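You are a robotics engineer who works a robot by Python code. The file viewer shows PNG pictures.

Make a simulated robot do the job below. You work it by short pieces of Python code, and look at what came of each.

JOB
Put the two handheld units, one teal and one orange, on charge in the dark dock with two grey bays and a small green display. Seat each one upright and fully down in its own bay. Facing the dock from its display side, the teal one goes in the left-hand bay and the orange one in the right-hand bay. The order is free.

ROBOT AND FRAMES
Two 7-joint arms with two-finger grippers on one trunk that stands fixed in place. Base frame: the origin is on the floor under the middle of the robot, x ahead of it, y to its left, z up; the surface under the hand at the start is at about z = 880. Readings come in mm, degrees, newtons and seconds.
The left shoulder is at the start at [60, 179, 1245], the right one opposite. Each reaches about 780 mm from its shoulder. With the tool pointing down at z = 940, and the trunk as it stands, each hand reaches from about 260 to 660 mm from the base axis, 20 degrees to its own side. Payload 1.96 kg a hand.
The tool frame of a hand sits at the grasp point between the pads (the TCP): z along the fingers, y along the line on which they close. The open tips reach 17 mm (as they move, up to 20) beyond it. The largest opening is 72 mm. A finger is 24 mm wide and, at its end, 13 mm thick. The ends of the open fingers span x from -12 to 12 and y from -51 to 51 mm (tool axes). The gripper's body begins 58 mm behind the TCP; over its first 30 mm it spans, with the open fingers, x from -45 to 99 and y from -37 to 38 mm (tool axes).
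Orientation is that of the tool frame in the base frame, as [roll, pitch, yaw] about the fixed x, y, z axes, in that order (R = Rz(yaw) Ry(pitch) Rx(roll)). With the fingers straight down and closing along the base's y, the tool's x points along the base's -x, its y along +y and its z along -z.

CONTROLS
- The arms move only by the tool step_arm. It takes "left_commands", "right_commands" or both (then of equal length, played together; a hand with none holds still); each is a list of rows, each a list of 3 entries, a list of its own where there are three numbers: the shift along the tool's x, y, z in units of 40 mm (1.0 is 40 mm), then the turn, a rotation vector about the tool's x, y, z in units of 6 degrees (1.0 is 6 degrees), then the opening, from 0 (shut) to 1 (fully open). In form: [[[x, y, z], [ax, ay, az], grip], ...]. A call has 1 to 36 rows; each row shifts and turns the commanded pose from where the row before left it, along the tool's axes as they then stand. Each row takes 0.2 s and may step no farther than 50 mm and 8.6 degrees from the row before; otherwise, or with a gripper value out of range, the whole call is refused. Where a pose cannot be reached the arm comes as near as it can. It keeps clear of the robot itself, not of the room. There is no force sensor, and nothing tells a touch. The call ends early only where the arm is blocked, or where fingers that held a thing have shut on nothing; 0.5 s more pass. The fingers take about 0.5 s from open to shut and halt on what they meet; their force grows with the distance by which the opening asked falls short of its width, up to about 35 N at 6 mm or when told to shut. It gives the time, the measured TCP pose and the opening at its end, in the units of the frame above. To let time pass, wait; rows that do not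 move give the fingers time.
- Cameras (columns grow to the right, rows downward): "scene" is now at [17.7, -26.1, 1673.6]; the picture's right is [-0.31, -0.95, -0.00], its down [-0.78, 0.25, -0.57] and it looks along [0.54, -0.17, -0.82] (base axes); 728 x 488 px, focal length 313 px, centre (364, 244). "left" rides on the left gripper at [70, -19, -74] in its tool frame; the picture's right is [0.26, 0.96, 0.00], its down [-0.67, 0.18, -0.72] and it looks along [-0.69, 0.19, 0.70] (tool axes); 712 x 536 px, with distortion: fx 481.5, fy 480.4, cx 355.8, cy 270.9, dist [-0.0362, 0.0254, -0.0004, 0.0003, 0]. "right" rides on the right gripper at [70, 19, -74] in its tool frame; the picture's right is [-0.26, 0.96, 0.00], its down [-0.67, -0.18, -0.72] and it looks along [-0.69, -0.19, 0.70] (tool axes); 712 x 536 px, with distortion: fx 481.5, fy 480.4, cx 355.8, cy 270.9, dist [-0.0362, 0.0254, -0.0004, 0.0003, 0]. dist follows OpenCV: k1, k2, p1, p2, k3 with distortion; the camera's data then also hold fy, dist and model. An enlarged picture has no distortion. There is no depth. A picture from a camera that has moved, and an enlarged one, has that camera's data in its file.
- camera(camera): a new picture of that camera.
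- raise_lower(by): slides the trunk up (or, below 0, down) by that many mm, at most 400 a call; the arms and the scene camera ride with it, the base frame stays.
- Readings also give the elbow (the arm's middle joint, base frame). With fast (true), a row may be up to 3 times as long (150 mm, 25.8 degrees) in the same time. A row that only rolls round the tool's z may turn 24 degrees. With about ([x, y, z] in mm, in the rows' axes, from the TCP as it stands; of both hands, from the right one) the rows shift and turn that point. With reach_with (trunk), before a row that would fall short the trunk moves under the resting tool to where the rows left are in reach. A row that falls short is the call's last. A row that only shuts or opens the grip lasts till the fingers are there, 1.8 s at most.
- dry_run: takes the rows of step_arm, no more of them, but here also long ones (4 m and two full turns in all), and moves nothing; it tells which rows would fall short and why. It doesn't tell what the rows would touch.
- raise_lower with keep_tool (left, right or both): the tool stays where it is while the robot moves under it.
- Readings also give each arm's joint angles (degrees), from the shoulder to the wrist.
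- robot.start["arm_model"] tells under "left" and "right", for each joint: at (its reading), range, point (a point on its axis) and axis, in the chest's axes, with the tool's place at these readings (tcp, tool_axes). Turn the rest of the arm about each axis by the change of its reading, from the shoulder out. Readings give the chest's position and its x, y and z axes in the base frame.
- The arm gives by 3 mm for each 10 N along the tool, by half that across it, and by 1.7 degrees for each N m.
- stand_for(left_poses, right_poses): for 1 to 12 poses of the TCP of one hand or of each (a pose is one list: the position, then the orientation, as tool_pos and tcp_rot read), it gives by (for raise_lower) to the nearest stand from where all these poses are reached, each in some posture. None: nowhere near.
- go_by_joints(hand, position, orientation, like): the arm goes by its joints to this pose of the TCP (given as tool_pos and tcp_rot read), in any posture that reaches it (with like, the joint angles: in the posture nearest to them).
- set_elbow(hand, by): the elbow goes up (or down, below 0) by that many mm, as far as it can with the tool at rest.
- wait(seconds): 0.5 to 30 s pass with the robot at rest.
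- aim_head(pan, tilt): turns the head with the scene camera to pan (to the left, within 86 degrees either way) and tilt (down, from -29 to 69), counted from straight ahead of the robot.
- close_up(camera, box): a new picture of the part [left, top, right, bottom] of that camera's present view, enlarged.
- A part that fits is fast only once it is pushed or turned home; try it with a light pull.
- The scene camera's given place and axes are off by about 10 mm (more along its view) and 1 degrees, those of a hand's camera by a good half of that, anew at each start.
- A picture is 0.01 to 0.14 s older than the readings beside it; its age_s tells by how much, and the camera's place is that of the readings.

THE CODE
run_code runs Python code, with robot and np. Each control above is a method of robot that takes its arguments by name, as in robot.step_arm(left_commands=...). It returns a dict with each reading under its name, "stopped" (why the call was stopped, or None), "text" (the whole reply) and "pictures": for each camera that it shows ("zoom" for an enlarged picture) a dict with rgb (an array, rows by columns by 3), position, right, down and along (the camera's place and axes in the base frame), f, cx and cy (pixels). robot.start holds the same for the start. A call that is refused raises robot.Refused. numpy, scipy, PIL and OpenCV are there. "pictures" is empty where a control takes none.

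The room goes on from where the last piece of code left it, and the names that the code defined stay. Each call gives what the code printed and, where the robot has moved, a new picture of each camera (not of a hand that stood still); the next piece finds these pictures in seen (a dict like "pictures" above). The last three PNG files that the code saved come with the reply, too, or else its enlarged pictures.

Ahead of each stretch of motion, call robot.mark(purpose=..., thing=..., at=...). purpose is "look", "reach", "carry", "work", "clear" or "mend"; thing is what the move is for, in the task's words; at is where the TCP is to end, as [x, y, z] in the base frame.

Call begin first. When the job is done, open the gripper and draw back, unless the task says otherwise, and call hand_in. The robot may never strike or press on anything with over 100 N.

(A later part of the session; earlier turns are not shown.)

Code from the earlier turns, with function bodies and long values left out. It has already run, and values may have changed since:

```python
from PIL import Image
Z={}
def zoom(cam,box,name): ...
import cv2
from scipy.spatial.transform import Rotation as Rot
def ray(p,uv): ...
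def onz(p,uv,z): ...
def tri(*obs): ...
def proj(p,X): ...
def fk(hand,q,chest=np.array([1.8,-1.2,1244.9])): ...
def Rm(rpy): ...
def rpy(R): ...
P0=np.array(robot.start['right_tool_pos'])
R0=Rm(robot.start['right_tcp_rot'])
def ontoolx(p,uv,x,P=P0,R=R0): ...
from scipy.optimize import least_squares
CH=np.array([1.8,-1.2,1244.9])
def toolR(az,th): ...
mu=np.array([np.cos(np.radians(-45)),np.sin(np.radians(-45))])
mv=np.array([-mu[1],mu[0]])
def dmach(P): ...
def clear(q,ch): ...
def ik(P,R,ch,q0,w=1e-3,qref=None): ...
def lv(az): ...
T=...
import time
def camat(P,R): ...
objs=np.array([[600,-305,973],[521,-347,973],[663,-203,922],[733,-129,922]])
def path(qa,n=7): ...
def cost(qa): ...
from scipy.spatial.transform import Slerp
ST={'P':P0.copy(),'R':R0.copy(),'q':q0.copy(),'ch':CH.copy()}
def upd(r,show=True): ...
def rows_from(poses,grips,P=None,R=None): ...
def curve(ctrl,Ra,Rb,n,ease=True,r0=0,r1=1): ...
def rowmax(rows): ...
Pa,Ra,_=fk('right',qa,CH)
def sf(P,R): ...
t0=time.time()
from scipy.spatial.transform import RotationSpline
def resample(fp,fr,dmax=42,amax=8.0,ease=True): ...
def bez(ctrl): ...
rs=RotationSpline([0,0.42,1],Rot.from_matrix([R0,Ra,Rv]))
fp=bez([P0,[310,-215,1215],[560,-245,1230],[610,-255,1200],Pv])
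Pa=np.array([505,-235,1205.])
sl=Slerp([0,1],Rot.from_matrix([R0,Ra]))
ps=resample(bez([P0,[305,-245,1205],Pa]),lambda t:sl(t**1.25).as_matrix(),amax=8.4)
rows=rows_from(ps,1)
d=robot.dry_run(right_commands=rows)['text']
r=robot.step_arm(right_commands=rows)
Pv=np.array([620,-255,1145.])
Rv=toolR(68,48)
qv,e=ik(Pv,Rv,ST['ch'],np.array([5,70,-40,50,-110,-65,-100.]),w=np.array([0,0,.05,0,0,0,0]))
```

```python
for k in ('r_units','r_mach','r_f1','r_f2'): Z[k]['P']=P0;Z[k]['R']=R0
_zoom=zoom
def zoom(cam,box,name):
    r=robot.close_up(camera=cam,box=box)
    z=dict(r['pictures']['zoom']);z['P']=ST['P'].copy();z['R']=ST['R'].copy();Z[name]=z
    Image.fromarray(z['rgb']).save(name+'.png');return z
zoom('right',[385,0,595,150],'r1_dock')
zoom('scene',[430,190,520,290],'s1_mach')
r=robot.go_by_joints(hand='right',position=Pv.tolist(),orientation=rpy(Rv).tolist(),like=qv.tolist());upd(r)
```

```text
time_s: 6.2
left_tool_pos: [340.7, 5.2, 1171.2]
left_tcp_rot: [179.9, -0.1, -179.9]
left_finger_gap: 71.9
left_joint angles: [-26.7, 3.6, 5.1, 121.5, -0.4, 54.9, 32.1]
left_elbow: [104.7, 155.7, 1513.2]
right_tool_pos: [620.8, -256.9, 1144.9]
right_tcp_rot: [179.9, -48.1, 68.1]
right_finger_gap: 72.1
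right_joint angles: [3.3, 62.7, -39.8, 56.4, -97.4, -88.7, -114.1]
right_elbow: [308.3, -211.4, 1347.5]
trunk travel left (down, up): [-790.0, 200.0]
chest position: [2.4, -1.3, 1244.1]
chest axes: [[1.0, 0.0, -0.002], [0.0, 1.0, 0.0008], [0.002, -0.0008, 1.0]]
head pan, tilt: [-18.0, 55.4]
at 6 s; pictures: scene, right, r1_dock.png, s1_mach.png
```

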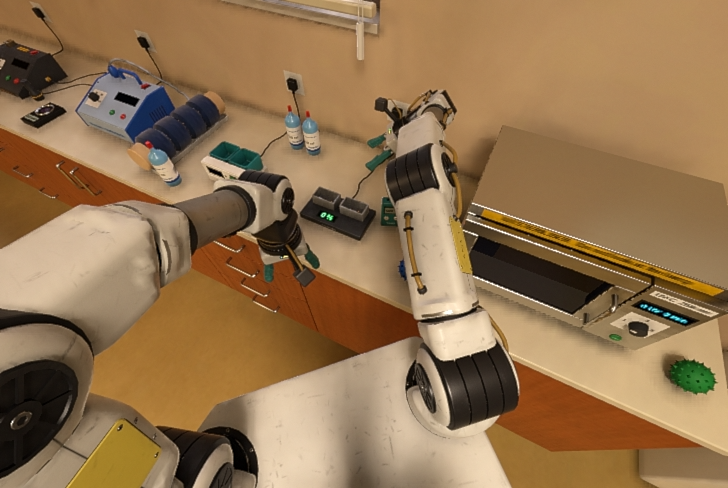

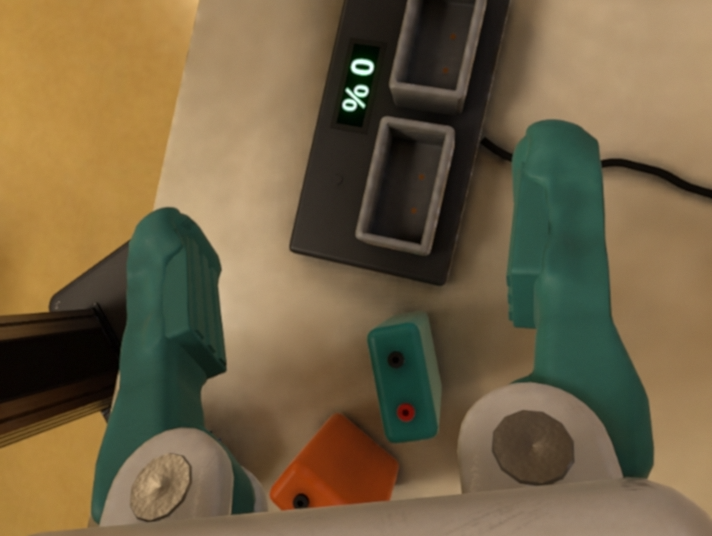

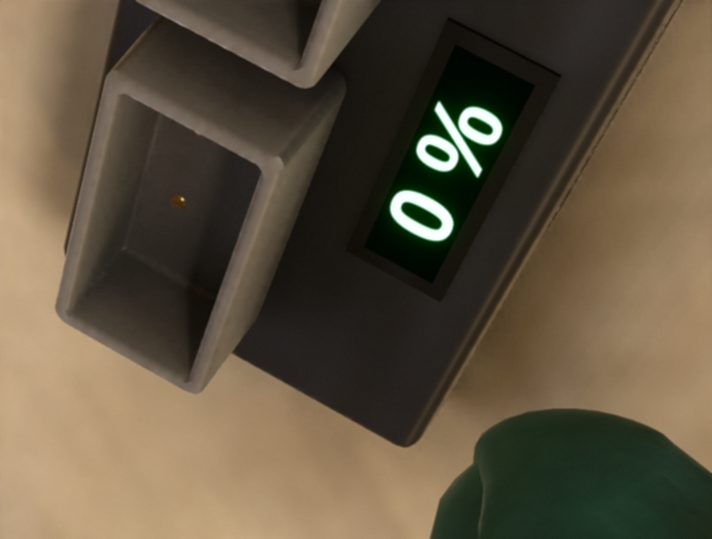

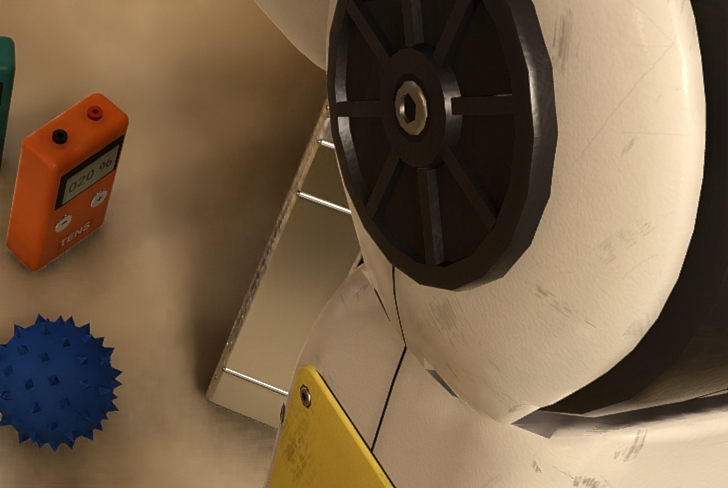

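```python
zoom('right',[310,0,510,150],'r2_bayL')
zoom('right',[270,105,520,295],'r2_bayR')
zoom('right',[260,300,480,520],'r2_units')
for k in ('r1_dock','r2_bayL','r_units'):
    z=Z[k];print(k,z['R'].T@(z['position']-z['P']),z['R'].T@z['along'],z['R'].T@z['right'])
```

```text
r1_dock [ 70.52423871  19.7125398  -73.3163524 ] [-0.69005233 -0.1867829   0.699235  ] [-2.61168530e-01  9.65249707e-01  1.07500554e-04]
r2_bayL [ 71.15341575  18.04101907 -73.25000381] [-0.69200144 -0.18749326  0.69705722] [-0.25984697  0.9656725   0.00182452]
r_units [ 69.59386154  19.62127062 -73.27864747] [-0.691095   -0.18670434  0.69829488] [-2.61184671e-01  9.65245616e-01 -4.55853709e-04]
at 6 s; pictures: r2_bayL.png, r2_bayR.png, r2_units.png
```

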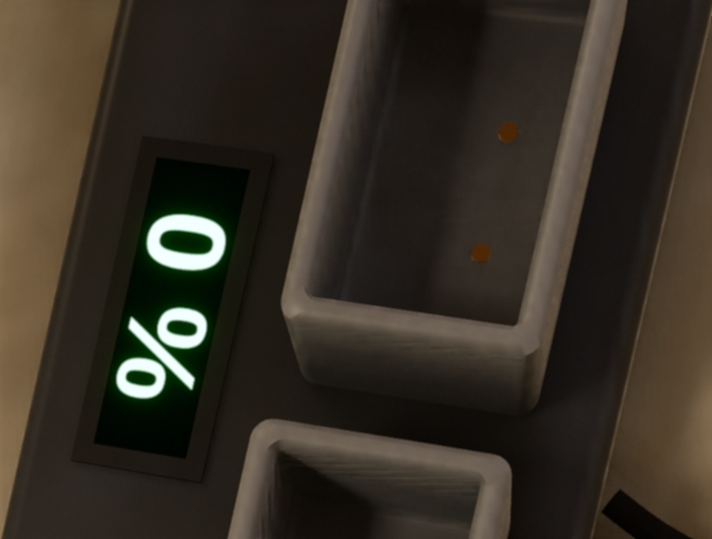

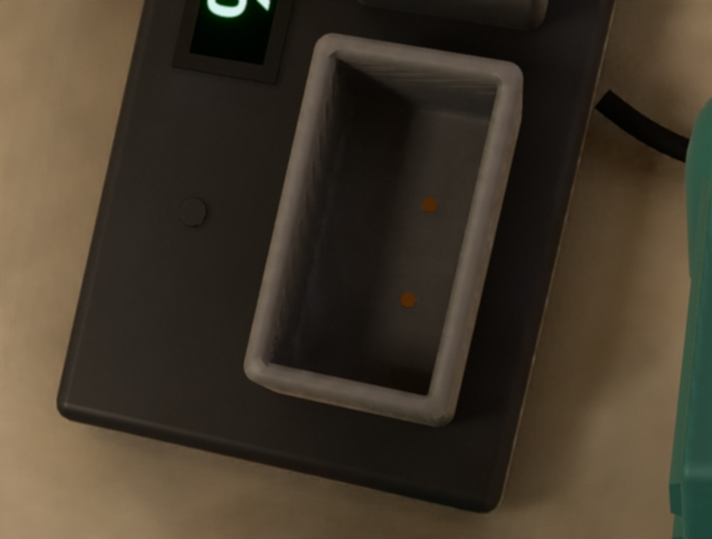

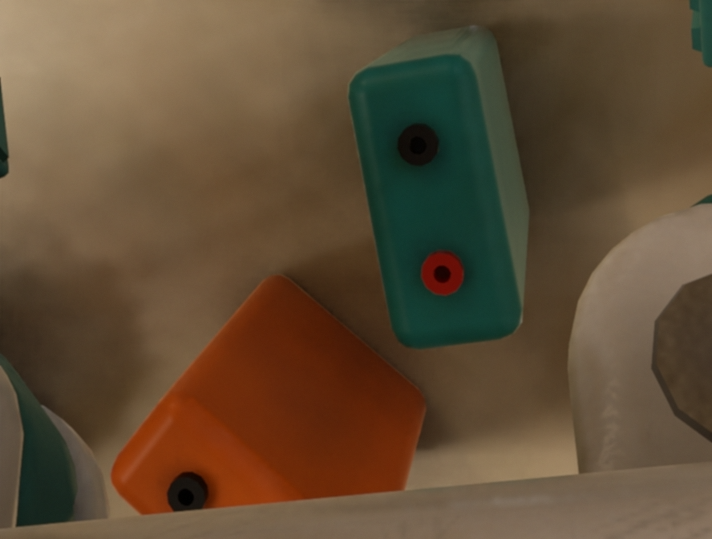

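```python
OBS=[]
def ob(view,**k):
    for n,uv in k.items(): OBS.append((view,n,np.array(uv,float)))
ob('s_dock',dBL=(226,241),dBR=(354,292),dFR=(325,335),dFL=(196,281),pL1=(260,163),pL2=(305,180),pR1=(448,235),pR2=(495,252),led=(410,340),tb=(698,169))
ob('s_units',ob=(421,246),orr=(475,210),tb=(236,107),tr=(308,109),om=(426,380),op=(481,343))
ob('r_units',dFR=(617,239),dBR=(566,272),dBL=(654,315),dFL=(702,287),led=(540,228),ob=(194,280),orr=(125,309),tb=(309,400),tr=(245,397),om=(151,136),op=(86,168))
ob('r1_dock',dBR=(448,18),dFR=(561,74),dFL=(441,301),dBL=(347,250),pL1=(178,201),LiFR=(262,169),LiBR=(120,94))
ob('r2_bayL',dFL=(142,137),dBL=(274,153),dBR=(203,483),dFR=(72,461),pL1=(508,132),pL2=(481,253),LiFR=(305,296),LiBR=(519,327))
ob('r2_bayR',pR1=(429,205),pR2=(408,299),led=(193,212))
ob('r2_units',tb=(417,145),tr=(442,273),ob=(186,495))
def corr(p,c):
    C=np.c_[p['right'],p['down'],p['along']];u,_,vt=np.linalg.svd(C);C=u@vt
    C2=C@Rot.from_rotvec(np.radians(c[3:6])).as_matrix()
    q=dict(p);q['position']=np.array(p['position'])+C@c[:3];q['right'],q['down'],q['along']=C2.T
    return q
def grp(v): return v.split('_')[0]
def ba(show=True):
    global CAL,PT,VG
    names=sorted({n for _,n,_ in OBS if len({grp(v) for v,m,_ in OBS if m==n})>1})
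    O=[o for o in OBS if o[1] in names]
    gs=sorted({grp(v) for v,_,_ in O if v[0]=='r'})
    x0=np.r_[np.zeros(12+6*len(gs)),np.concatenate([tri(*[(Z[v],uv) for v,m,uv in O if m==n])[0] for n in names])]
    k0=12+6*len(gs)
    def f(x):
        cams={v:corr(Z[v],x[:6] if v[0]=='s' else x[6:12]+x[12+6*gs.index(grp(v)):18+6*gs.index(grp(v))]) for v in {o[0] for o in O}}
        res=[(proj(cams[v],x[k0+3*names.index(n):k0+3*names.index(n)+3])[0]-uv)/1.2 for v,n,uv in O]
        return np.r_[np.concatenate(res),x[:6]/[7,7,12,.7,.7,.7],x[6:12]/[3,3,5,.4,.4,.4],x[12:k0]/np.tile([.6,.6,.6,.1,.1,.1],len(gs))]
    s=least_squares(f,x0);x=s.x;sd=np.sqrt(np.diag(np.linalg.inv(s.jac.T@s.jac)))
    CAL={'s':x[:6],'r':x[6:12]};VG={g:x[12+6*i:18+6*i] for i,g in enumerate(gs)};PT={n:x[k0+3*i:k0+3*i+3] for i,n in enumerate(names)}
    if show:
        print('cost',s.cost,'scene',x[:6].round(2),sd[:6].round(2),'\nright',x[6:12].round(2),sd[6:12].round(2))
        for g in gs: print(g,VG[g].round(2))
        for i,n in enumerate(names): print(n,PT[n].round(1),sd[k0+3*i:k0+3*i+3].round(1))
        for j,(v,n,uv) in enumerate(O):
            if np.linalg.norm(s.fun[2*j:2*j+2])>1.8: print('res',v,n,(s.fun[2*j:2*j+2]*1.2).round(1))
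def cz(v): return corr(Z[v],CAL[v[0]]+(VG.get(grp(v),0) if v[0]=='r' else 0))
ba()
```

```text
cost 11.401198816795237 scene [3.12 2.87 1.73 0.09 0.22 0.41] [4.93 4.74 4.43 0.29 0.3  0.2 ] 
right [ 0.82  1.29  0.93 -0.36  0.08  0.08] [1.51 1.98 3.1  0.17 0.14 0.18]
r [ 0.02  0.04 -0.07 -0.02 -0.    0.02]
r1 [-0.01 -0.    0.03  0.01 -0.    0.02]
r2 [ 0.02  0.01  0.05 -0.02  0.01 -0.03]
LiBR [ 701.5 -173.4  939.5] [2.2 1.6 4.1]
LiFR [ 673.8 -146.5  940.2] [2.1 1.7 4.1]
dBL [ 688.7 -103.5  905.4] [2.3 2.  4.3]
dBR [ 640.9 -151.8  905.4] [2.  1.7 4.2]
dFL [668.5 -84.9 906.9] [2.2 2.  4.2]
dFR [ 620.8 -132.6  906.1] [2.  1.8 4.2]
led [ 605.5 -167.7  905.9] [1.9 1.7 4.2]
ob [ 501.  -332.9  992.4] [1.7 1.3 3.8]
om [ 485.  -337.2  926.7] [2.1 1.4 4.3]
op [ 494.7 -365.2  926.9] [2.3 1.4 4.4]
orr [ 510.7 -359.3  992.1] [2.1 1.3 4. ]
pL1 [ 726.8 -130.6  910.2] [2.4 1.9 4.4]
pL2 [ 709.9 -147.5  909.9] [2.3 1.8 4.4]
pR1 [ 656.1 -201.1  909.9] [2.1 1.6 4.4]
pR2 [ 639.3 -218.1  910.3] [2.  1.5 4.3]
tb [ 588.  -292.7  992.4] [1.8 1.3 3.9]
tr [ 578.  -318.7  992.8] [1.7 1.3 3.9]
res r_units dBL [-2.   1.8]
at 6 s; pictures: none, as the robot has not moved
```

```python
def quad(view,c,z,name):
    q=np.array([onz(cz(view),uv,z) for uv in c]) # FL,BL,BR,FR
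    l=(q[0]+q[1]-q[2]-q[3])/2;f=(q[1]+q[2]-q[0]-q[3])/2
    print(name,view,q.mean(0).round(1),'len',np.linalg.norm(l).round(1),'wid',np.linalg.norm(f).round(1),'az',np.degrees(np.arctan2(l[1],l[0])).round(1),(np.degrees(np.arctan2(f[1],f[0]))+90).round(1));return q
quad('r2_bayR',[(337,53),(499,77),(430,396),(269,363)],940,'R inner')
quad('r2_bayR',[(318,31),(527,63),(450,425),(242,378)],938.5,'R outer')
quad('r1_dock',[(190,381),(71,314),(120,94),(262,169)],940,'L inner')
quad('s_dock',[(168,143),(221,78),(372,131),(322,200)],939,'L outer')
quad('s_dock',[(359,212),(410,148),(567,203),(524,270)],939,'R outer')
quad('r2_units',[(345,71),(470,52),(526,336),(396,351)],987,'teal')
quad('s_units',[(189,139),(191,89),(351,93),(352,143)],988,'teal')
quad('s_units',[(411,299),(361,256),(482,177),(529,216)],988,'orange')
for a,b in (('tb','tr'),('ob','orr'),('pL1','pR2'),('om','op')):
    d=PT[a]-PT[b];print(a,((PT[a]+PT[b])/2).round(1),np.linalg.norm(d).round(1),np.degrees(np.arctan2(d[1],d[0])).round(1))
print('bottom',tri((cz('s_units'),(384,455)),(cz('r_units'),(172,63))),tri((cz('s_units'),(340,415)),(cz('r2_units'),(352,340)))[0])
SMc=cz('s_mach');RMc=cz('r_mach')
print('body top FL',tri((SMc,(316,238)),(RMc,(372,452))),'door',tri((SMc,(303,277)),(RMc,(394,345))),'back',onz(SMc,(396,40),1175),'ball',tri((SMc,(162,405)),(RMc,(498,88))))
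```

```text
R inner r2_bayR [ 643.4 -204.9  940. ] len 72.4 wid 37.3 az 45.4 45.7
R outer r2_bayR [ 643.2 -204.9  938.5] len 82.0 wid 48.5 az 45.5 45.0
L inner r1_dock [ 712.6 -134.4  940. ] len 71.7 wid 38.0 az 45.6 45.2
L outer s_dock [ 713.6 -134.8  939. ] len 79.9 wid 46.6 az 46.1 45.1
R outer s_dock [ 644.6 -206.2  939. ] len 79.8 wid 43.8 az 46.6 43.9
teal r2_units [ 583.4 -305.6  987. ] len 62.8 wid 28.7 az 68.6 67.8
teal s_units [ 583.1 -305.6  988. ] len 63.0 wid 26.3 az 69.6 68.1
orange s_units [ 505.4 -345.9  988. ] len 62.5 wid 25.8 az 110.5 110.9
tb [ 583.  -305.7  992.6] 27.9 69.0
ob [ 505.8 -346.1  992.3] 28.2 110.2
pL1 [ 683.  -174.3  910.3] 123.7 45.0
om [ 489.9 -351.2  926.8] 29.6 109.2
bottom (array([ 480.8, -322.4,  887.6]), [0.2, 0.2]) [ 516.1 -333.2  868.9]
body top FL (array([ 366. , -382.6, 1178.7]), [0.1, 0.1]) door (array([ 351.1, -370.8, 1149. ]), [1.1, 1.1]) back [ 580.87452984 -596.78844641 1175.        ] ball (array([ 385.9, -288.9,  924.8]), [1.3, 1.3])
at 6 s; pictures: none, as the robot has not moved
```

```python
mo=np.array([351.,-371.])
def dmach(P):
    P=np.atleast_2d(P);u=(P[:,:2]-mo)@mu;v=(P[:,:2]-mo)@mv;z=P[:,2]
    def b(u0,u1,zt): return np.sqrt(np.maximum(0,np.maximum(u0-u,u-u1))**2+np.maximum(0,np.maximum(v,-420-v))**2+np.maximum(0,z-zt)**2)
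    return np.minimum(b(0,25,1150),b(17,400,1180))
UP=np.array([0,0,1.])
Ct=np.array([583.1,-305.7,990]);TH=33;OFF=12;DEP=12
Gt=Ct-OFF*lv(69)-DEP*UP;Rt=toolR(69,TH)
BL=np.array([713,-134.5,940.]);BR=np.array([643.4,-204.9,940.])
for j3 in (-40,-20,0,20):
  for P in (Gt+55*UP,Gt):
    q,e=ik(P,Rt,ST['ch'],np.array([15,70,j3,50,-130,-65,-110.]),w=np.array([0,0,.05,0,0,0,0]));print(q.round(),round(e,1),clear(q,ST['ch']))
def mv_(ctrl,R1,grip,dmax=35,amax=7,extra=None,go=True,g0=None):
    sl=Slerp([0,1],Rot.from_matrix([ST['R'],R1]))
    ps=resample(bez([ST['P']]+list(ctrl)),lambda t:sl(t).as_matrix(),dmax,amax)
    g=grip if g0 is None else list(np.linspace(g0,grip,len(ps)+1)[1:])
    rows=rows_from(ps,g)
    d=robot.dry_run(right_commands=rows+(rows_from(extra,grip,*ps[-1]) if extra else []))['text'];print(len(rows),np.round(rowmax(rows),1),d)
    if go:
        assert d.startswith('every')
        r=robot.step_arm(right_commands=rows);upd(r,False)
        print('stopped',r['stopped'],'t',r['time_s'],'P',ST['P'],'rot',r['right_tcp_rot'],'gap',ST['gap'],'q',ST['q'],'elbow',r['right_elbow'],'chest',ST['ch'],'clear',clear(ST['q'],ST['ch']))
        return r
ex=[(Gt,Rt),(Gt+85*UP,Rt),(BL-OFF*lv(45.3)+123*UP,toolR(45.3,TH)),(BL-OFF*lv(45.3)+58*UP,toolR(45.3,TH))]
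r=mv_([Gt+100*UP,Gt+50*UP],Rt,0.75,extra=ex,g0=1)
```

```text
[   5.   70.  -40.   61. -107.  -79. -124.] 0.0 [ 71. 102.  56. 115.]
[   6.   78.  -40.   57. -102.  -76. -126.] 0.0 [ 71.  75.  56. 115.]
[  15.   65.  -20.   61. -125.  -71. -120.] 0.0 [ 70.  95.  56. 115.]
[  16.   73.  -20.   57. -122.  -68. -123.] 0.0 [ 60.  61.  56. 115.]
[  26.   63.   -0.   61. -143.  -64. -114.] 0.0 [ 65.  85.  56. 115.]
[  26.   71.   -0.   57. -142.  -61. -116.] 0.0 [ 45.  46.  56. 115.]
[  37.   65.   20.   61. -163.  -61. -105.] 0.0 [ 56.  72.  56. 115.]
[  36.   72.   19.   57. -163.  -58. -108.] 0.0 [ 28.  29.  56. 115.]
5 [34.5  4.3] every row is in reach
stopped None t 8.5 P [ 578.5 -315.8 1028. ] rot [179.8, -33.0, 69.0] gap 54.1 q [   3.    71.1  -44.    62.5 -102.5  -80.1 -125.5] elbow [321.5, -215.4, 1311.0] chest [   2.3   -1.4 1244.1] clear [ 71. 104.  56. 115.]
at 8 s; pictures: scene, right
```

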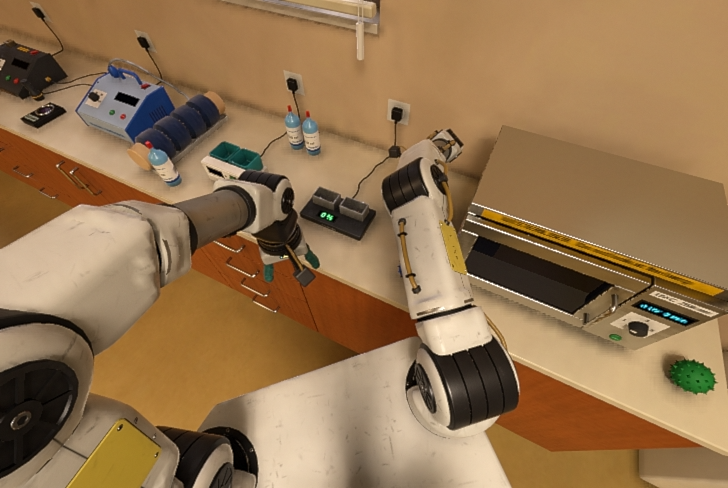

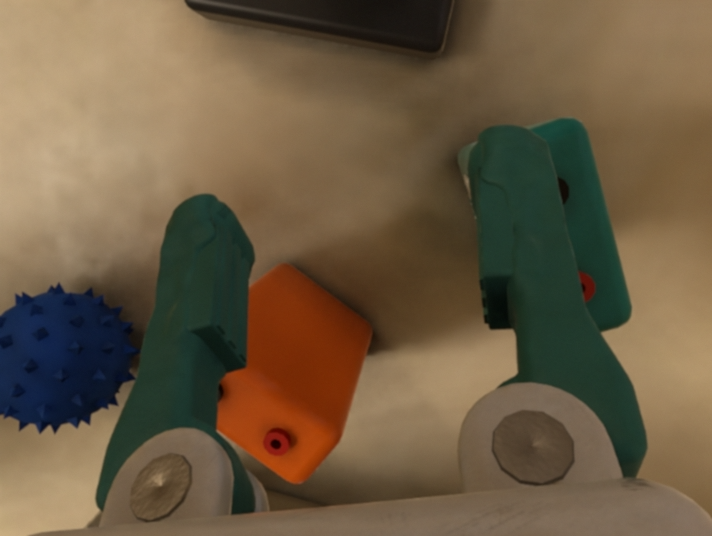

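```python
r=robot.camera(camera='right');p=r['pictures']['right'];pc=corr(p,CAL['r'])
print('expected',{n:proj(pc,PT[n])[0].round().tolist() for n in ('tb','tr','ob','orr')})
print('diff to last',np.abs(p['rgb'].astype(float)-seen['right']['rgb']).mean())
zoom('right',[430,100,680,350],'r3_teal')
zoom('right',[170,250,420,500],'r3_or')
zoom('scene',[340,120,480,260],'s3_a')
```

```text
expected {'tb': [352.0, 141.0], 'tr': [374.0, 239.0], 'ob': [204.0, 398.0], 'orr': [273.0, 447.0]}
diff to last 2.8135393957180392
at 8 s; pictures: r3_teal.png, r3_or.png, s3_a.png
```

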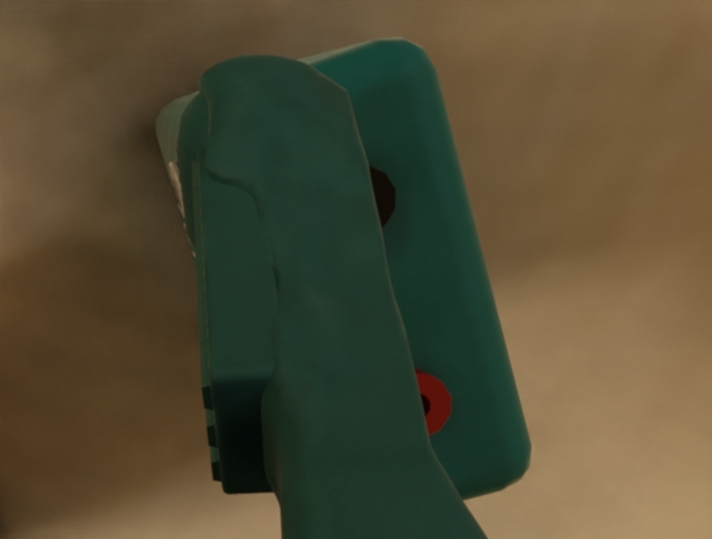

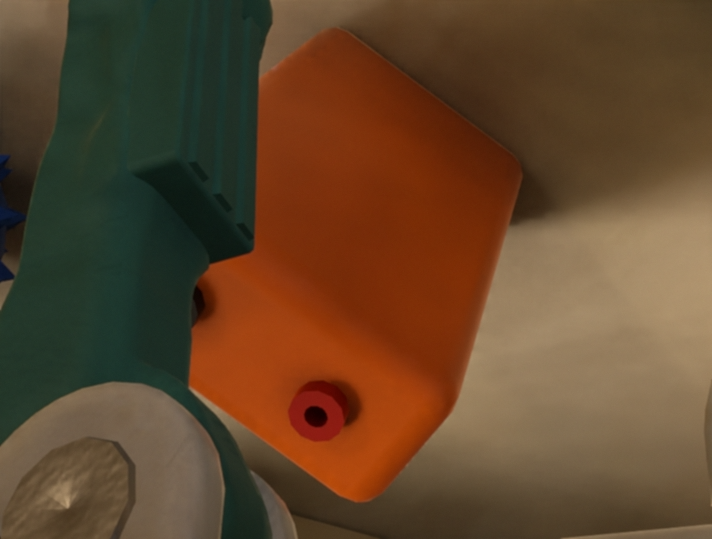

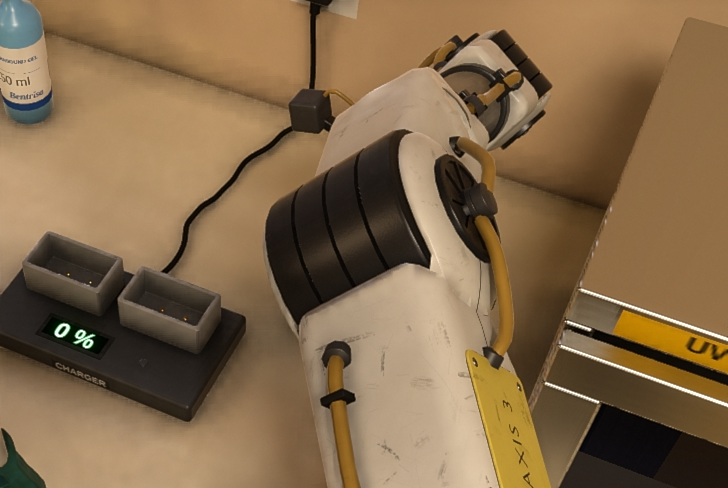

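```python
ob('r3_or',orr=(316,416));ba()
c=cz('r3_teal');zt=PT['orr'][2]
a=onz(c,(362,198),zt);b=onz(c,(419,404),zt);d=a-b
print('jacks',a.round(1),b.round(1),((a+b)/2).round(1),np.linalg.norm(d).round(1),np.degrees(np.arctan2(d[1],d[0])).round(1))
e1=onz(c,(440,85),zt-6);e2=onz(c,(528,440),zt-6);d=e1-e2;azt=np.degrees(np.arctan2(d[1],d[0]));print('back edge',e1.round(1),e2.round(1),azt)
print('foot FL',onz(c,(155,112),zt-110).round(1))
def box(C,az,w=62.5,t=26.5,h=110):
    l=lv(az);f=lv(az-90)
    return np.array([C+l*i*w/2+f*j*t/2-UP*k*h for k in (0,1) for i,j in ((1,-1),(1,1),(-1,1),(-1,-1))])
def overlay(view,boxes,name):
    c=cz(view);im=np.ascontiguousarray(Z[view]['rgb'].copy())
    for B in boxes:
        u=(proj(c,B)*16).round().astype(int)
        for i in range(4):
            for a_,b_ in ((i,(i+1)%4),(4+i,4+(i+1)%4),(i,i+4)):
                cv2.line(im,tuple(map(int,u[a_])),tuple(map(int,u[b_])),(255,255,0),1,cv2.LINE_AA,4)
    Image.fromarray(im).save(name+'.png')
Ct=(a+b)/2-2.5*UP
overlay('r3_teal',[box(Ct,azt)],'ov1')
Co=(PT['ob']+PT['orr'])/2-2.5*UP
overlay('r3_or',[box(Co,110.3)],'ov2')
```

```text
cost 11.67127694952562 scene [3.3  2.76 2.64 0.07 0.18 0.41] [4.89 4.73 4.12 0.29 0.3  0.2 ] 
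right [ 1.02  0.99  1.58 -0.36  0.1   0.07] [1.19 1.87 2.57 0.17 0.14 0.18]
r [ 0.01  0.02 -0.07 -0.02 -0.01  0.02]
r1 [-0.01 -0.    0.04  0.01 -0.    0.02]
r2 [ 0.09 -0.1   0.11 -0.01  0.02 -0.04]
r3 [-0.05  0.12 -0.05 -0.01 -0.   -0.  ]
LiBR [ 702.  -173.1  938.7] [1.9 1.4 3.6]
LiFR [ 674.2 -146.1  939.4] [1.8 1.4 3.5]
dBL [ 689.2 -103.   904.5] [2.  1.7 3.7]
dBR [ 641.4 -151.4  904.6] [1.7 1.4 3.6]
dFL [669.  -84.5 906. ] [1.9 1.7 3.7]
dFR [ 621.3 -132.2  905.3] [1.7 1.5 3.6]
led [ 606.  -167.3  905. ] [1.6 1.4 3.6]
ob [ 501.4 -332.6  991.5] [1.4 1.  3.2]
om [ 485.7 -337.   925.6] [1.9 1.1 3.7]
op [ 495.5 -365.   925.6] [2.  1.1 3.8]
orr [ 511.8 -359.2  990.5] [1.4 0.9 3.1]
pL1 [ 727.3 -130.2  909.3] [2.2 1.6 3.8]
pL2 [ 710.4 -147.1  909. ] [2.1 1.5 3.8]
pR1 [ 656.6 -200.7  909. ] [1.8 1.3 3.8]
pR2 [ 639.8 -217.7  909.4] [1.7 1.2 3.7]
tb [ 588.4 -292.4  991.5] [1.5 1.  3.3]
tr [ 578.4 -318.5  991.9] [1.5 1.  3.3]
res r_units dBL [-2.   1.8]
jacks [ 625.9 -334.1  990.5] [ 619.1 -361.5  990.5] [ 622.5 -347.8  990.5] 28.2 76.0
back edge [ 641.6 -328.   984.5] [ 629.3 -375.8  984.5] 75.58036275116044
foot FL [ 616.  -314.4  880.5]
at 8 s; pictures: ov1.png, ov2.png
```

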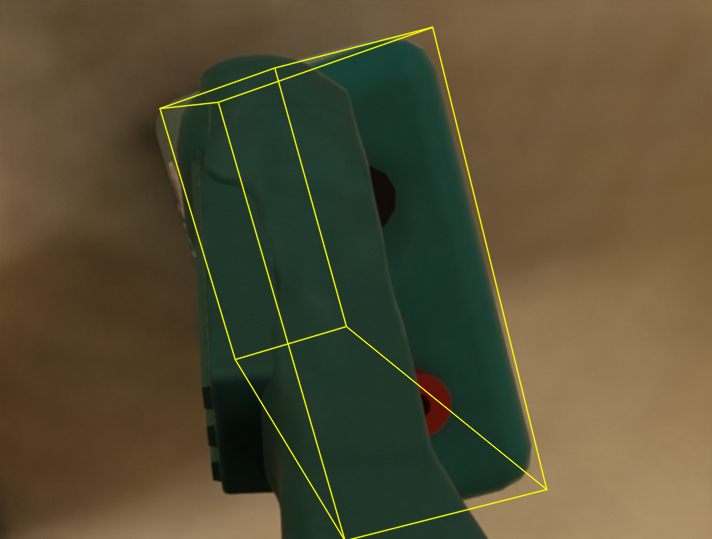

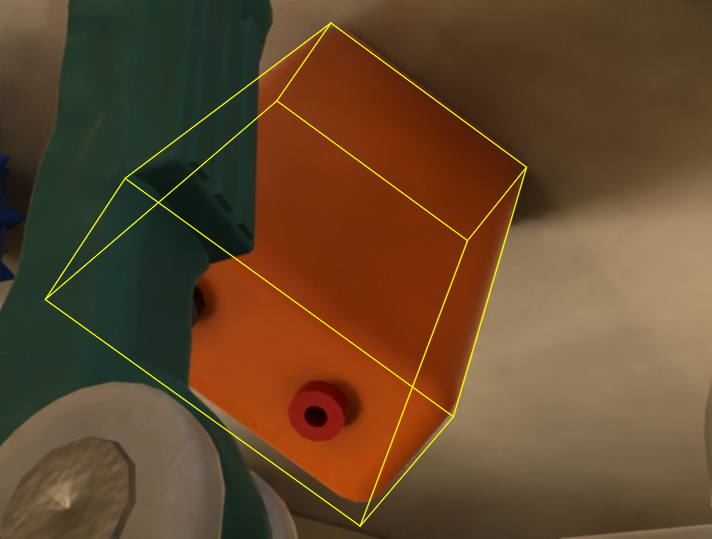

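```python
azt=75.8;Ct=np.array([622.5,-347.8,989.])
def skew(R,a): return R@Rot.from_euler('x',a,degrees=True).as_matrix()
print(skew(toolR(azt,30),-8)[:,2],toolR(azt,30)[:,2])
for th,off in ((30,12),):
  for al in (-6,-8,-10,-12):
    for dz in (0,-40,-80):
      for j3 in (-45,-70):
        R=skew(toolR(azt,th),al);P=Ct-off*lv(azt)-12*UP;P=P+12*(toolR(azt,th)[:,2]-R[:,2]);ch=ST['ch']+[0,0,dz]
        q,e=ik(P,R,ch,np.array([15,80,j3,40,-100,-75,-120.]),w=np.array([0,0,.05,0,0,0,0]))
        pts=fk('right',q,ch)[2]
        print(th,al,dz,q.round(),round(e,1),clear(q,ch),'wr',pts[5].round(),round(np.linalg.norm(pts[5]-pts[1])),'el',pts[3].round(), robot.dry_run(right_commands=rows_from([(P+45*UP,R),(P,R)],.75))['text'][:110] if dz==0 and j3==-45 else '')
print(fk('right',ST['q'],ST['ch'])[0],ST['P'])
zoom('right',[90,180,300,440],'r3_f1');zoom('right',[440,110,660,440],'r3_f2');zoom('scene',[365,115,505,275],'s3_b')
```

```text
[ 0.25638075  0.4458652  -0.8575973 ] [ 0.12265369  0.48472267 -0.8660254 ]
30 -6 0 [  22.   95.  -45.   14. -102.  -80. -113.] 1.5 [ 27.   4.  57. 113.] wr [ 574. -444. 1139.] 587 el [ 299. -302. 1196.] right hand would fall short: row 2 (row 2: the arm is stretched; short by 12.0 mm and 0.0 degrees; the last po
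30 -6 0 [  20.   98.  -70.   14.  -77.  -83. -113.] 1.5 [ 31.   7.  57. 113.] wr [ 574. -444. 1139.] 587 el [ 299. -302. 1196.] 
30 -6 -40 [  17.   87.  -45.   26. -103.  -82. -117.] 0.0 [ 43.  20.  57. 114.] wr [ 576. -445. 1139.] 583 el [ 313. -283. 1197.] 
30 -6 -40 [  14.   92.  -70.   26.  -78.  -88. -117.] 0.0 [ 52.  27.  57. 114.] wr [ 576. -445. 1139.] 583 el [ 315. -275. 1185.] 
30 -6 -80 [  16.   81.  -45.   31. -104.  -85. -117.] 0.0 [ 46.  24.  57. 114.] wr [ 576. -445. 1139.] 580 el [ 315. -275. 1184.] 
30 -6 -80 [  12.   87.  -70.   31.  -79.  -91. -117.] 0.0 [ 58.  32.  57. 114.] wr [ 576. -445. 1139.] 580 el [ 319. -265. 1168.] 
30 -8 0 [  17.   90.  -45.   28. -100.  -77. -120.] 0.0 [ 47.  26.  54. 113.] wr [ 570. -443. 1138.] 583 el [ 312. -280. 1220.] every row is in reach
30 -8 0 [  13.   96.  -70.   28.  -75.  -83. -119.] 0.0 [ 52.  32.  54. 113.] wr [ 570. -443. 1138.] 583 el [ 314. -272. 1206.] 
30 -8 -40 [  14.   83.  -45.   35. -101.  -79. -121.] 0.0 [ 53.  33.  54. 113.] wr [ 570. -443. 1138.] 577 el [ 318. -269. 1212.] 
30 -8 -40 [  10.   90.  -70.   35.  -76.  -87. -121.] 0.0 [ 63.  43.  54. 113.] wr [ 570. -443. 1138.] 577 el [ 322. -256. 1192.] 
30 -8 -80 [  13.   78.  -45.   38. -103.  -82. -120.] 0.0 [ 53.  33.  54. 113.] wr [ 570. -443. 1138.] 574 el [ 318. -263. 1198.] 
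30 -8 -80 [   8.   86.  -70.   38.  -79.  -90. -120.] 0.0 [ 67.  45.  54. 113.] wr [ 570. -443. 1138.] 574 el [ 324. -249. 1174.] 
30 -10 0 [  14.   87.  -45.   36.  -98.  -75. -124.] 0.0 [ 55.  38.  51. 111.] wr [ 563. -441. 1137.] 576 el [ 318. -267. 1233.] every row is in reach
30 -10 0 [   9.   95.  -70.   36.  -73.  -82. -123.] 0.0 [ 63.  45.  51. 111.] wr [ 563. -441. 1137.] 576 el [ 321. -254. 1212.] 
30 -10 -40 [  12.   81.  -45.   41. -100.  -77. -124.] 0.0 [ 58.  41.  51. 111.] wr [ 563. -441. 1137.] 570 el [ 321. -259. 1223.] 
30 -10 -40 [   7.   89.  -70.   41.  -75.  -86. -124.] 0.0 [ 66.  53.  51. 111.] wr [ 563. -441. 1137.] 570 el [ 326. -242. 1196.] 
30 -10 -80 [  11.   76.  -45.   44. -102.  -80. -123.] 0.0 [ 58.  40.  51. 111.] wr [ 563. -441. 1137.] 567 el [ 319. -254. 1208.] 
30 -10 -80 [   5.   85.  -70.   44.  -78.  -89. -123.] 0.0 [ 66.  54.  51. 111.] wr [ 563. -441. 1137.] 567 el [ 327. -237. 1179.] 
30 -12 0 [  12.   85.  -45.   42.  -96.  -73. -127.] 0.0 [ 59.  46.  48. 110.] wr [ 557. -438. 1136.] 570 el [ 322. -258. 1243.] every row is in reach
30 -12 0 [   6.   94.  -70.   42.  -71.  -81. -126.] 0.0 [ 63.  54.  48. 110.] wr [ 557. -438. 1136.] 570 el [ 325. -241. 1215.] 
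30 -12 -40 [  10.   79.  -45.   46.  -98.  -75. -127.] 0.0 [ 60.  47.  48. 110.] wr [ 557. -438. 1136.] 563 el [ 322. -251. 1231.] 
30 -12 -40 [   4.   89.  -70.   46.  -74.  -85. -126.] 0.0 [ 63.  60.  48. 110.] wr [ 557. -438. 1136.] 563 el [ 328. -231. 1199.] 
30 -12 -80 [   9.   74.  -45.   49. -101.  -77. -125.] 0.0 [ 60.  45.  48. 110.] wr [ 557. -438. 1136.] 560 el [ 320. -247. 1216.] 
30 -12 -80 [   3.   84.  -70.   49.  -77.  -87. -125.] 0.0 [ 63.  61.  48. 110.] wr [ 557. -438. 1136.] 560 el [ 329. -226. 1183.] 
[ 577.44256049 -314.81010328 1030.20061505] [ 578.5 -315.8 1028. ]
at 8 s; pictures: scene, r3_f1.png, r3_f2.png, s3_b.png
```

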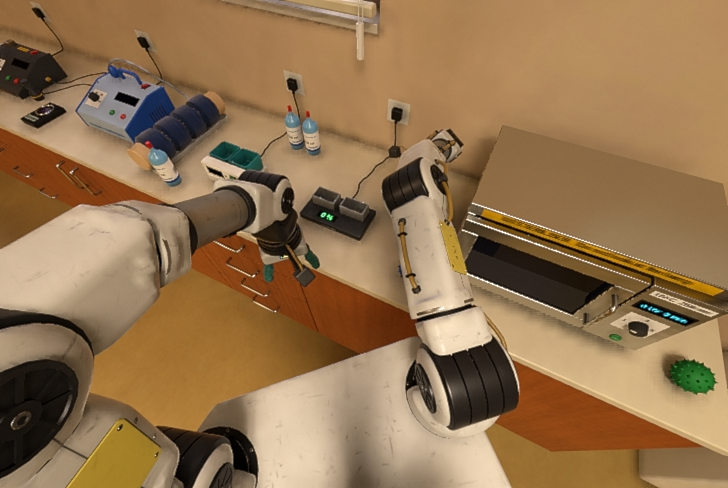

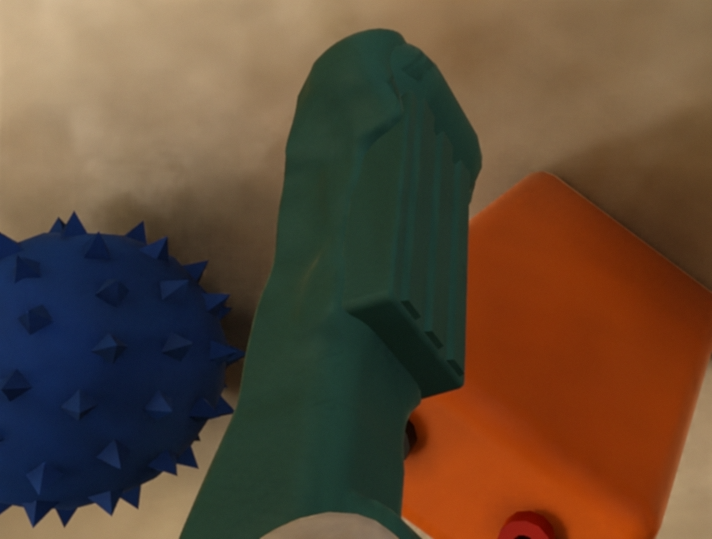

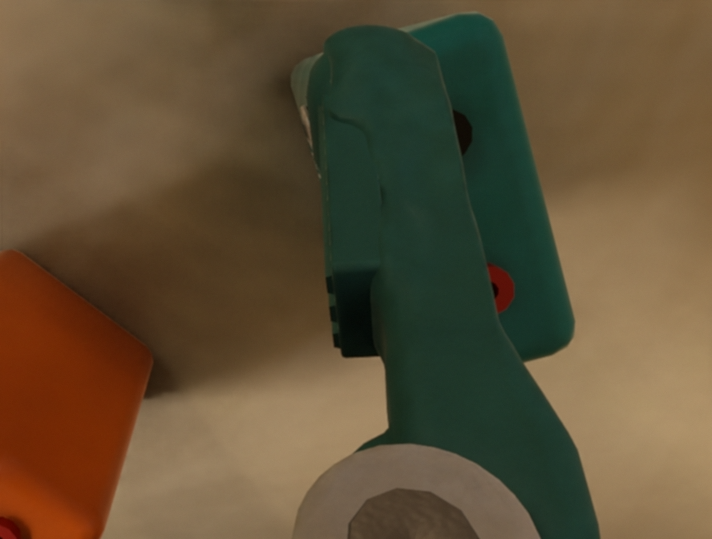

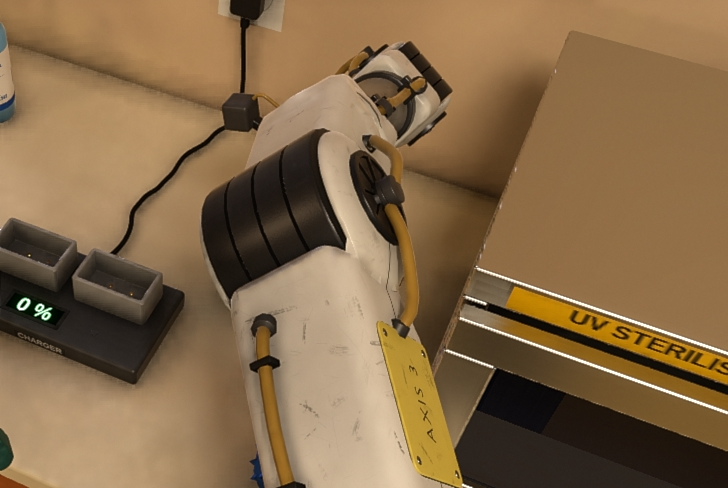

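```python
TH=31;OFF=13;AL=-9.3
Rt0=toolR(azt,TH);Rt=skew(Rt0,AL)
Gt=Ct-OFF*lv(azt)-12*UP+12*(Rt0[:,2]-Rt[:,2]);print(Gt)
ex=[(Gt,Rt),(Gt+85*UP,Rt),(BL-OFF*lv(45.3)+123*UP,toolR(45.3,TH)),(BL-OFF*lv(45.3)+58*UP,toolR(45.3,TH))]
robot.mark(purpose='reach',thing='teal handheld unit',at=Gt.round().tolist())
r=mv_([Gt+46*UP],Rt,0.75,extra=ex)
zoom('right',[250,70,520,370],'r4_teal')
overlay('r4_teal',[box(Ct,azt)],'ov1')
```

```text
[ 617.45093931 -359.84832273  976.8647978 ]
3 [28.1  3.9] every row is in reach
stopped None t 9.8 P [ 618.3 -359.6 1024.2] rot [171.0, -31.0, 75.9] gap 54.1 q [  13.2   80.8  -43.9   39.4 -101.1  -78.7 -123.1] elbow [318.6, -265.3, 1263.9] chest [   2.4   -1.4 1244.1] clear [ 63.  58.  50. 111.]
at 10 s; pictures: scene, right, r4_teal.png, ov1.png
```

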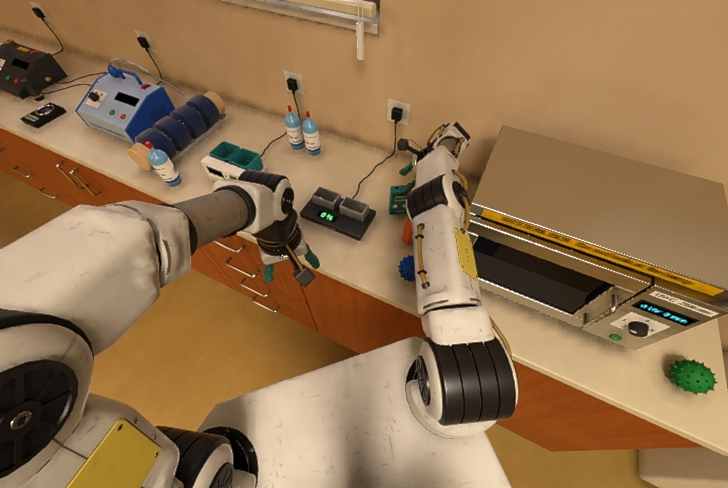

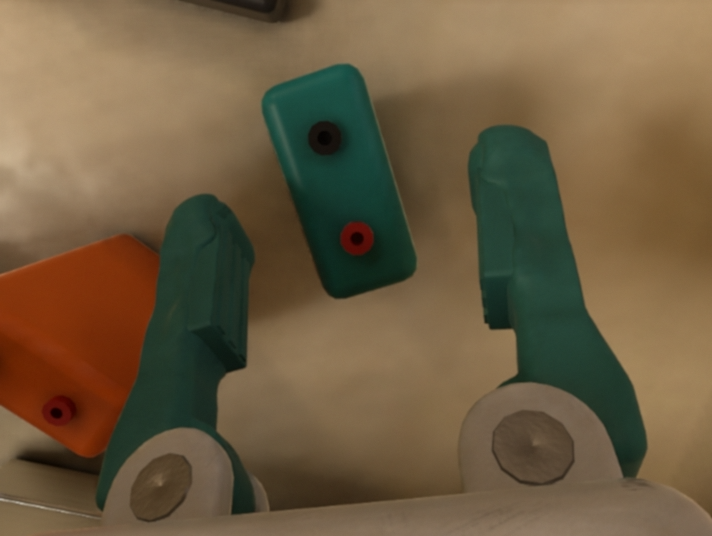

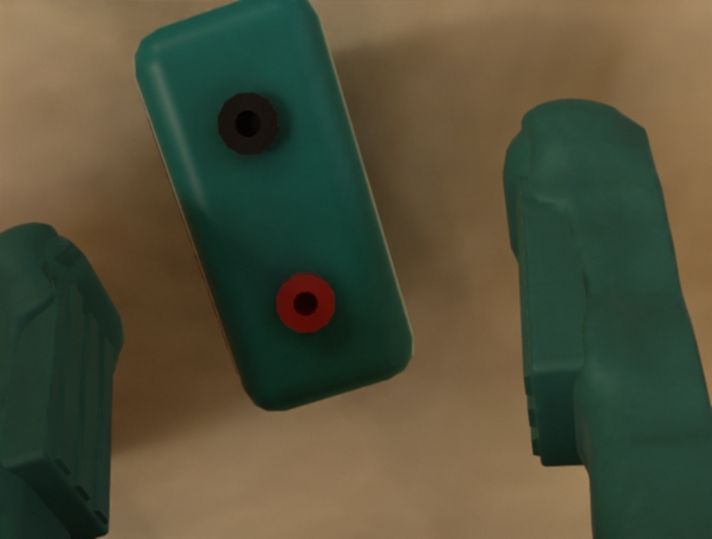

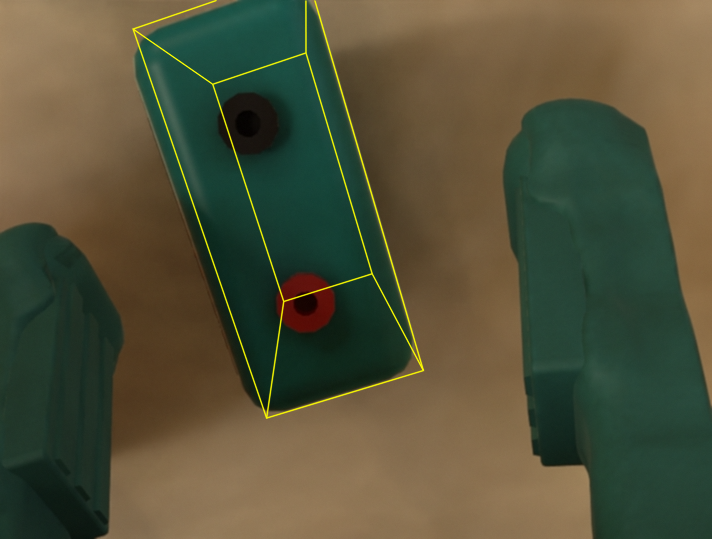

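```python
ob('r3_teal',tb2=(362,198),tr2=(419,404));ob('r4_teal',tb2=(248,123),tr2=(305,303));ba(False)
print(PT['tb2'],PT['tr2'],CAL)
Ct=(PT['tb2']+PT['tr2'])/2-2.5*UP
Gt=Ct-OFF*lv(azt)-12*UP+12*(Rt0[:,2]-Rt[:,2]);print(Gt)
ps=[(ST['P']+(Gt-ST['P'])*t,Rt) for t in (0.3,0.65,0.9,1,1,1,1)]
rows=rows_from(ps,[.75,.75,.75,.68,.5,.36,0])
d=robot.dry_run(right_commands=rows)['text'];print(d);assert d.startswith('every')
r=robot.step_arm(right_commands=rows);upd(r)
zoom('right',[200,0,600,380],'r5_teal');zoom('scene',[360,160,450,240],'s5_teal')
overlay('r5_teal',[box(Ct,azt)],'ov1');overlay('s5_teal',[box(Ct,azt)],'ov2')
```

```text
[ 625.12048134 -334.02303556  992.45696596] [ 618.25860467 -360.91517187  992.92941673] {'s': array([3.19607965, 2.78435857, 2.18986743, 0.07142922, 0.19399817,
       0.44693645]), 'r': array([ 0.97919949,  0.96291311,  1.4466906 , -0.34579293,  0.07918347,
        0.13008505])}
[ 616.64048232 -359.51742644  978.05798914]
every row is in reach
time_s: 12.3
left_tool_pos: [340.7, 5.2, 1171.2]
left_tcp_rot: [179.9, -0.1, -179.9]
left_finger_gap: 71.9
left_joint angles: [-26.7, 3.7, 5.1, 121.5, -0.4, 54.9, 32.1]
left_elbow: [104.7, 155.7, 1513.2]
right_tool_pos: [615.5, -359.3, 975.9]
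right_tcp_rot: [170.9, -31.1, 75.4]
right_finger_gap: 30.6
right_joint angles: [14.9, 86.8, -42.7, 35.6, -99.7, -75.4, -124.0]
right_elbow: [314.9, -271.0, 1233.4]
right joints allow a turn about the tool's z of: [290.0, -50.0]
trunk travel left (down, up): [-790.0, 200.0]
chest position: [2.4, -1.5, 1244.1]
chest axes: [[1.0, 0.0, -0.002], [0.0, 1.0, 0.0009], [0.002, -0.0009, 1.0]]
head pan, tilt: [-18.0, 55.4]
at 12 s; pictures: scene, right, s5_teal.png, ov1.png, ov2.png
```

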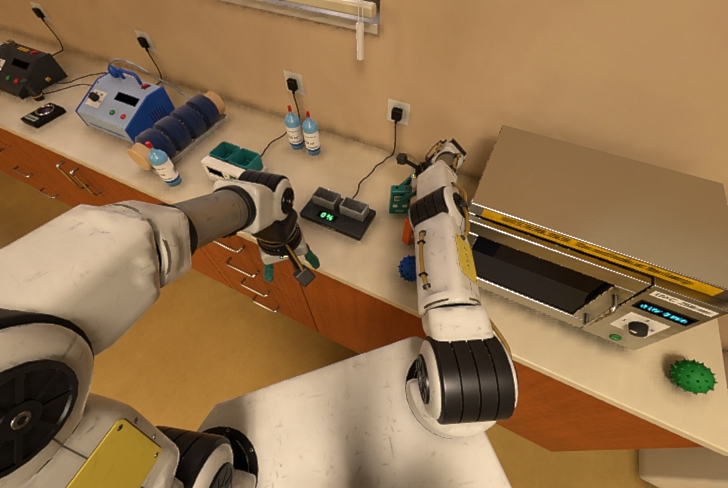

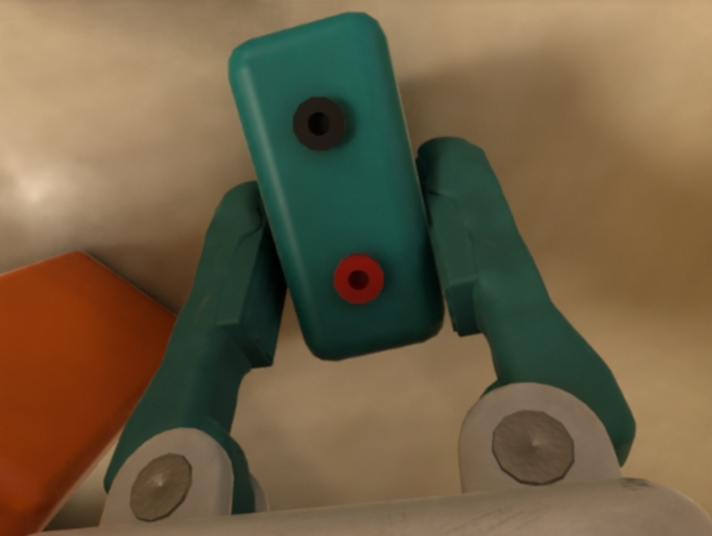

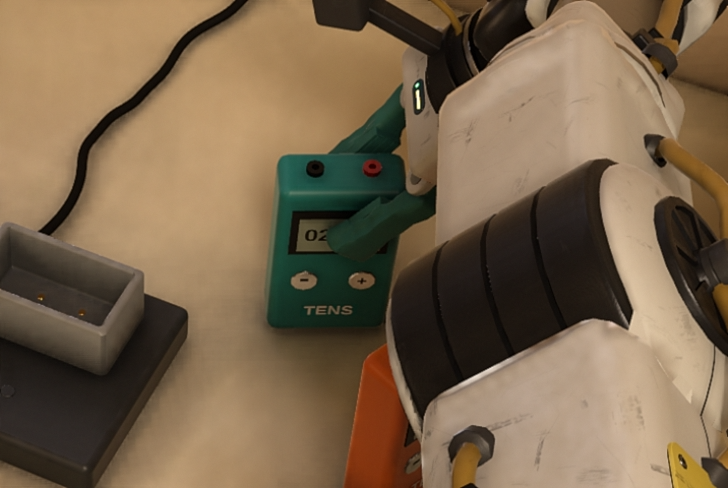

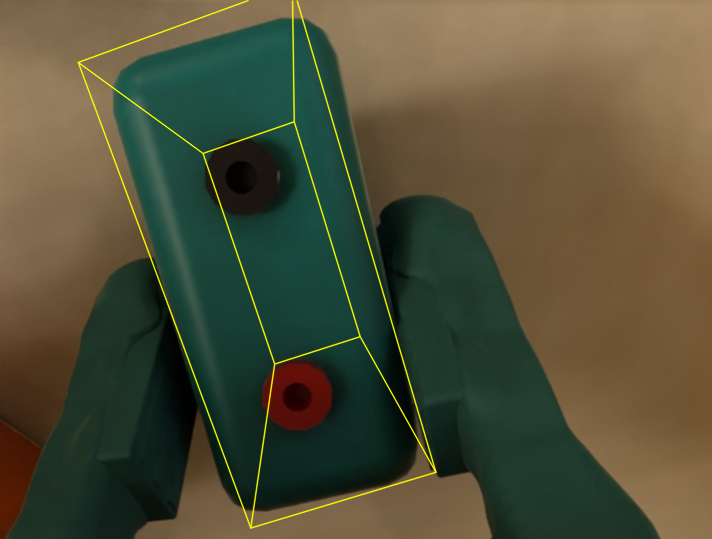

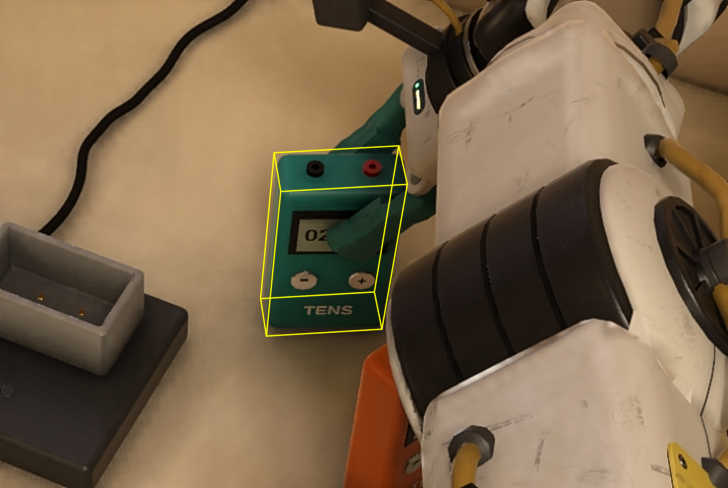

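```python
UM={'b':np.array([0,14,2.5]),'r':np.array([0,-14,2.5]),'m':np.array([-16.5,14.8,-63.2]),'p':np.array([-16.5,-14.8,-63.2])} # unit frame: x back, y left, z up
def fitunit(obs,C0,az0):
    def f(x):
        R=Rot.from_euler('xyz',x[3:],degrees=True).as_matrix()
        return np.concatenate([(proj(cz(v),x[:3]+R@UM[n])[0]-uv)/(1.2 if v[0]=='s' else 3) for v,n,uv in obs])
    s=least_squares(f,np.r_[C0,0,0,az0-90]);x=s.x
    print('unit top',x[:3].round(1),'roll,pitch',x[3:5].round(1),'az',round(x[5]+90,1),'res',s.fun.round(1))
    return x[:3],Rot.from_euler('xyz',x[3:],degrees=True).as_matrix()
C5,R5=fitunit([('s5_teal','b',(315,167)),('s5_teal','r',(373,166)),('s5_teal','m',(304,281)),('s5_teal','p',(361,281)),('r5_teal','b',(241,177)),('r5_teal','r',(297,397))],Ct,azt)
print('in hand',ST['R'].T@(C5-ST['P']),rpy(ST['R'].T@R5))
P5,RR5=ST['P'].copy(),ST['R'].copy()
Rb=skew(toolR(45.3,TH),-5);H=BL-OFF*lv(45.3)+122*UP
robot.mark(purpose='carry',thing='teal handheld unit',at=(BL-OFF*lv(45.3)+64*UP).round().tolist())
r=mv_([ST['P']+85*UP,ST['P']+[25,70,105],H+[-20,-45,8],H],Rb,0,dmax=36,amax=6)
zoom('scene',[290,130,400,230],'s6_teal');zoom('right',[150,0,600,400],'r6_teal')
```

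```text
unit top [ 621.1 -348.7  988.9] roll,pitch [0.1 0.4] az 71.7 res [-0.5 -0.5 -1.5  0.2 -0.1  0.1  0.2 -0.1  0.1  0.9  0.   0.3]
in hand [16.74582608  3.51768686 -4.64014239] [148.55012084  -7.53532836  93.39593922]
9 [35.1  3.8] every row is in reach
stopped None t 15.2 P [ 703.8 -142.4 1062.7] rot [174.9, -31.1, 45.6] gap 30.6 q [ -16.6   74.5  -48.3   47.7 -100.8  -57.1  -76.1] elbow [323.1, -124.7, 1297.9] chest [ 2.3000e+00 -2.0000e-01  1.2438e+03] clear [239. 221. 266. 324.]
at 15 s; pictures: scene, right, s6_teal.png, r6_teal.png
```

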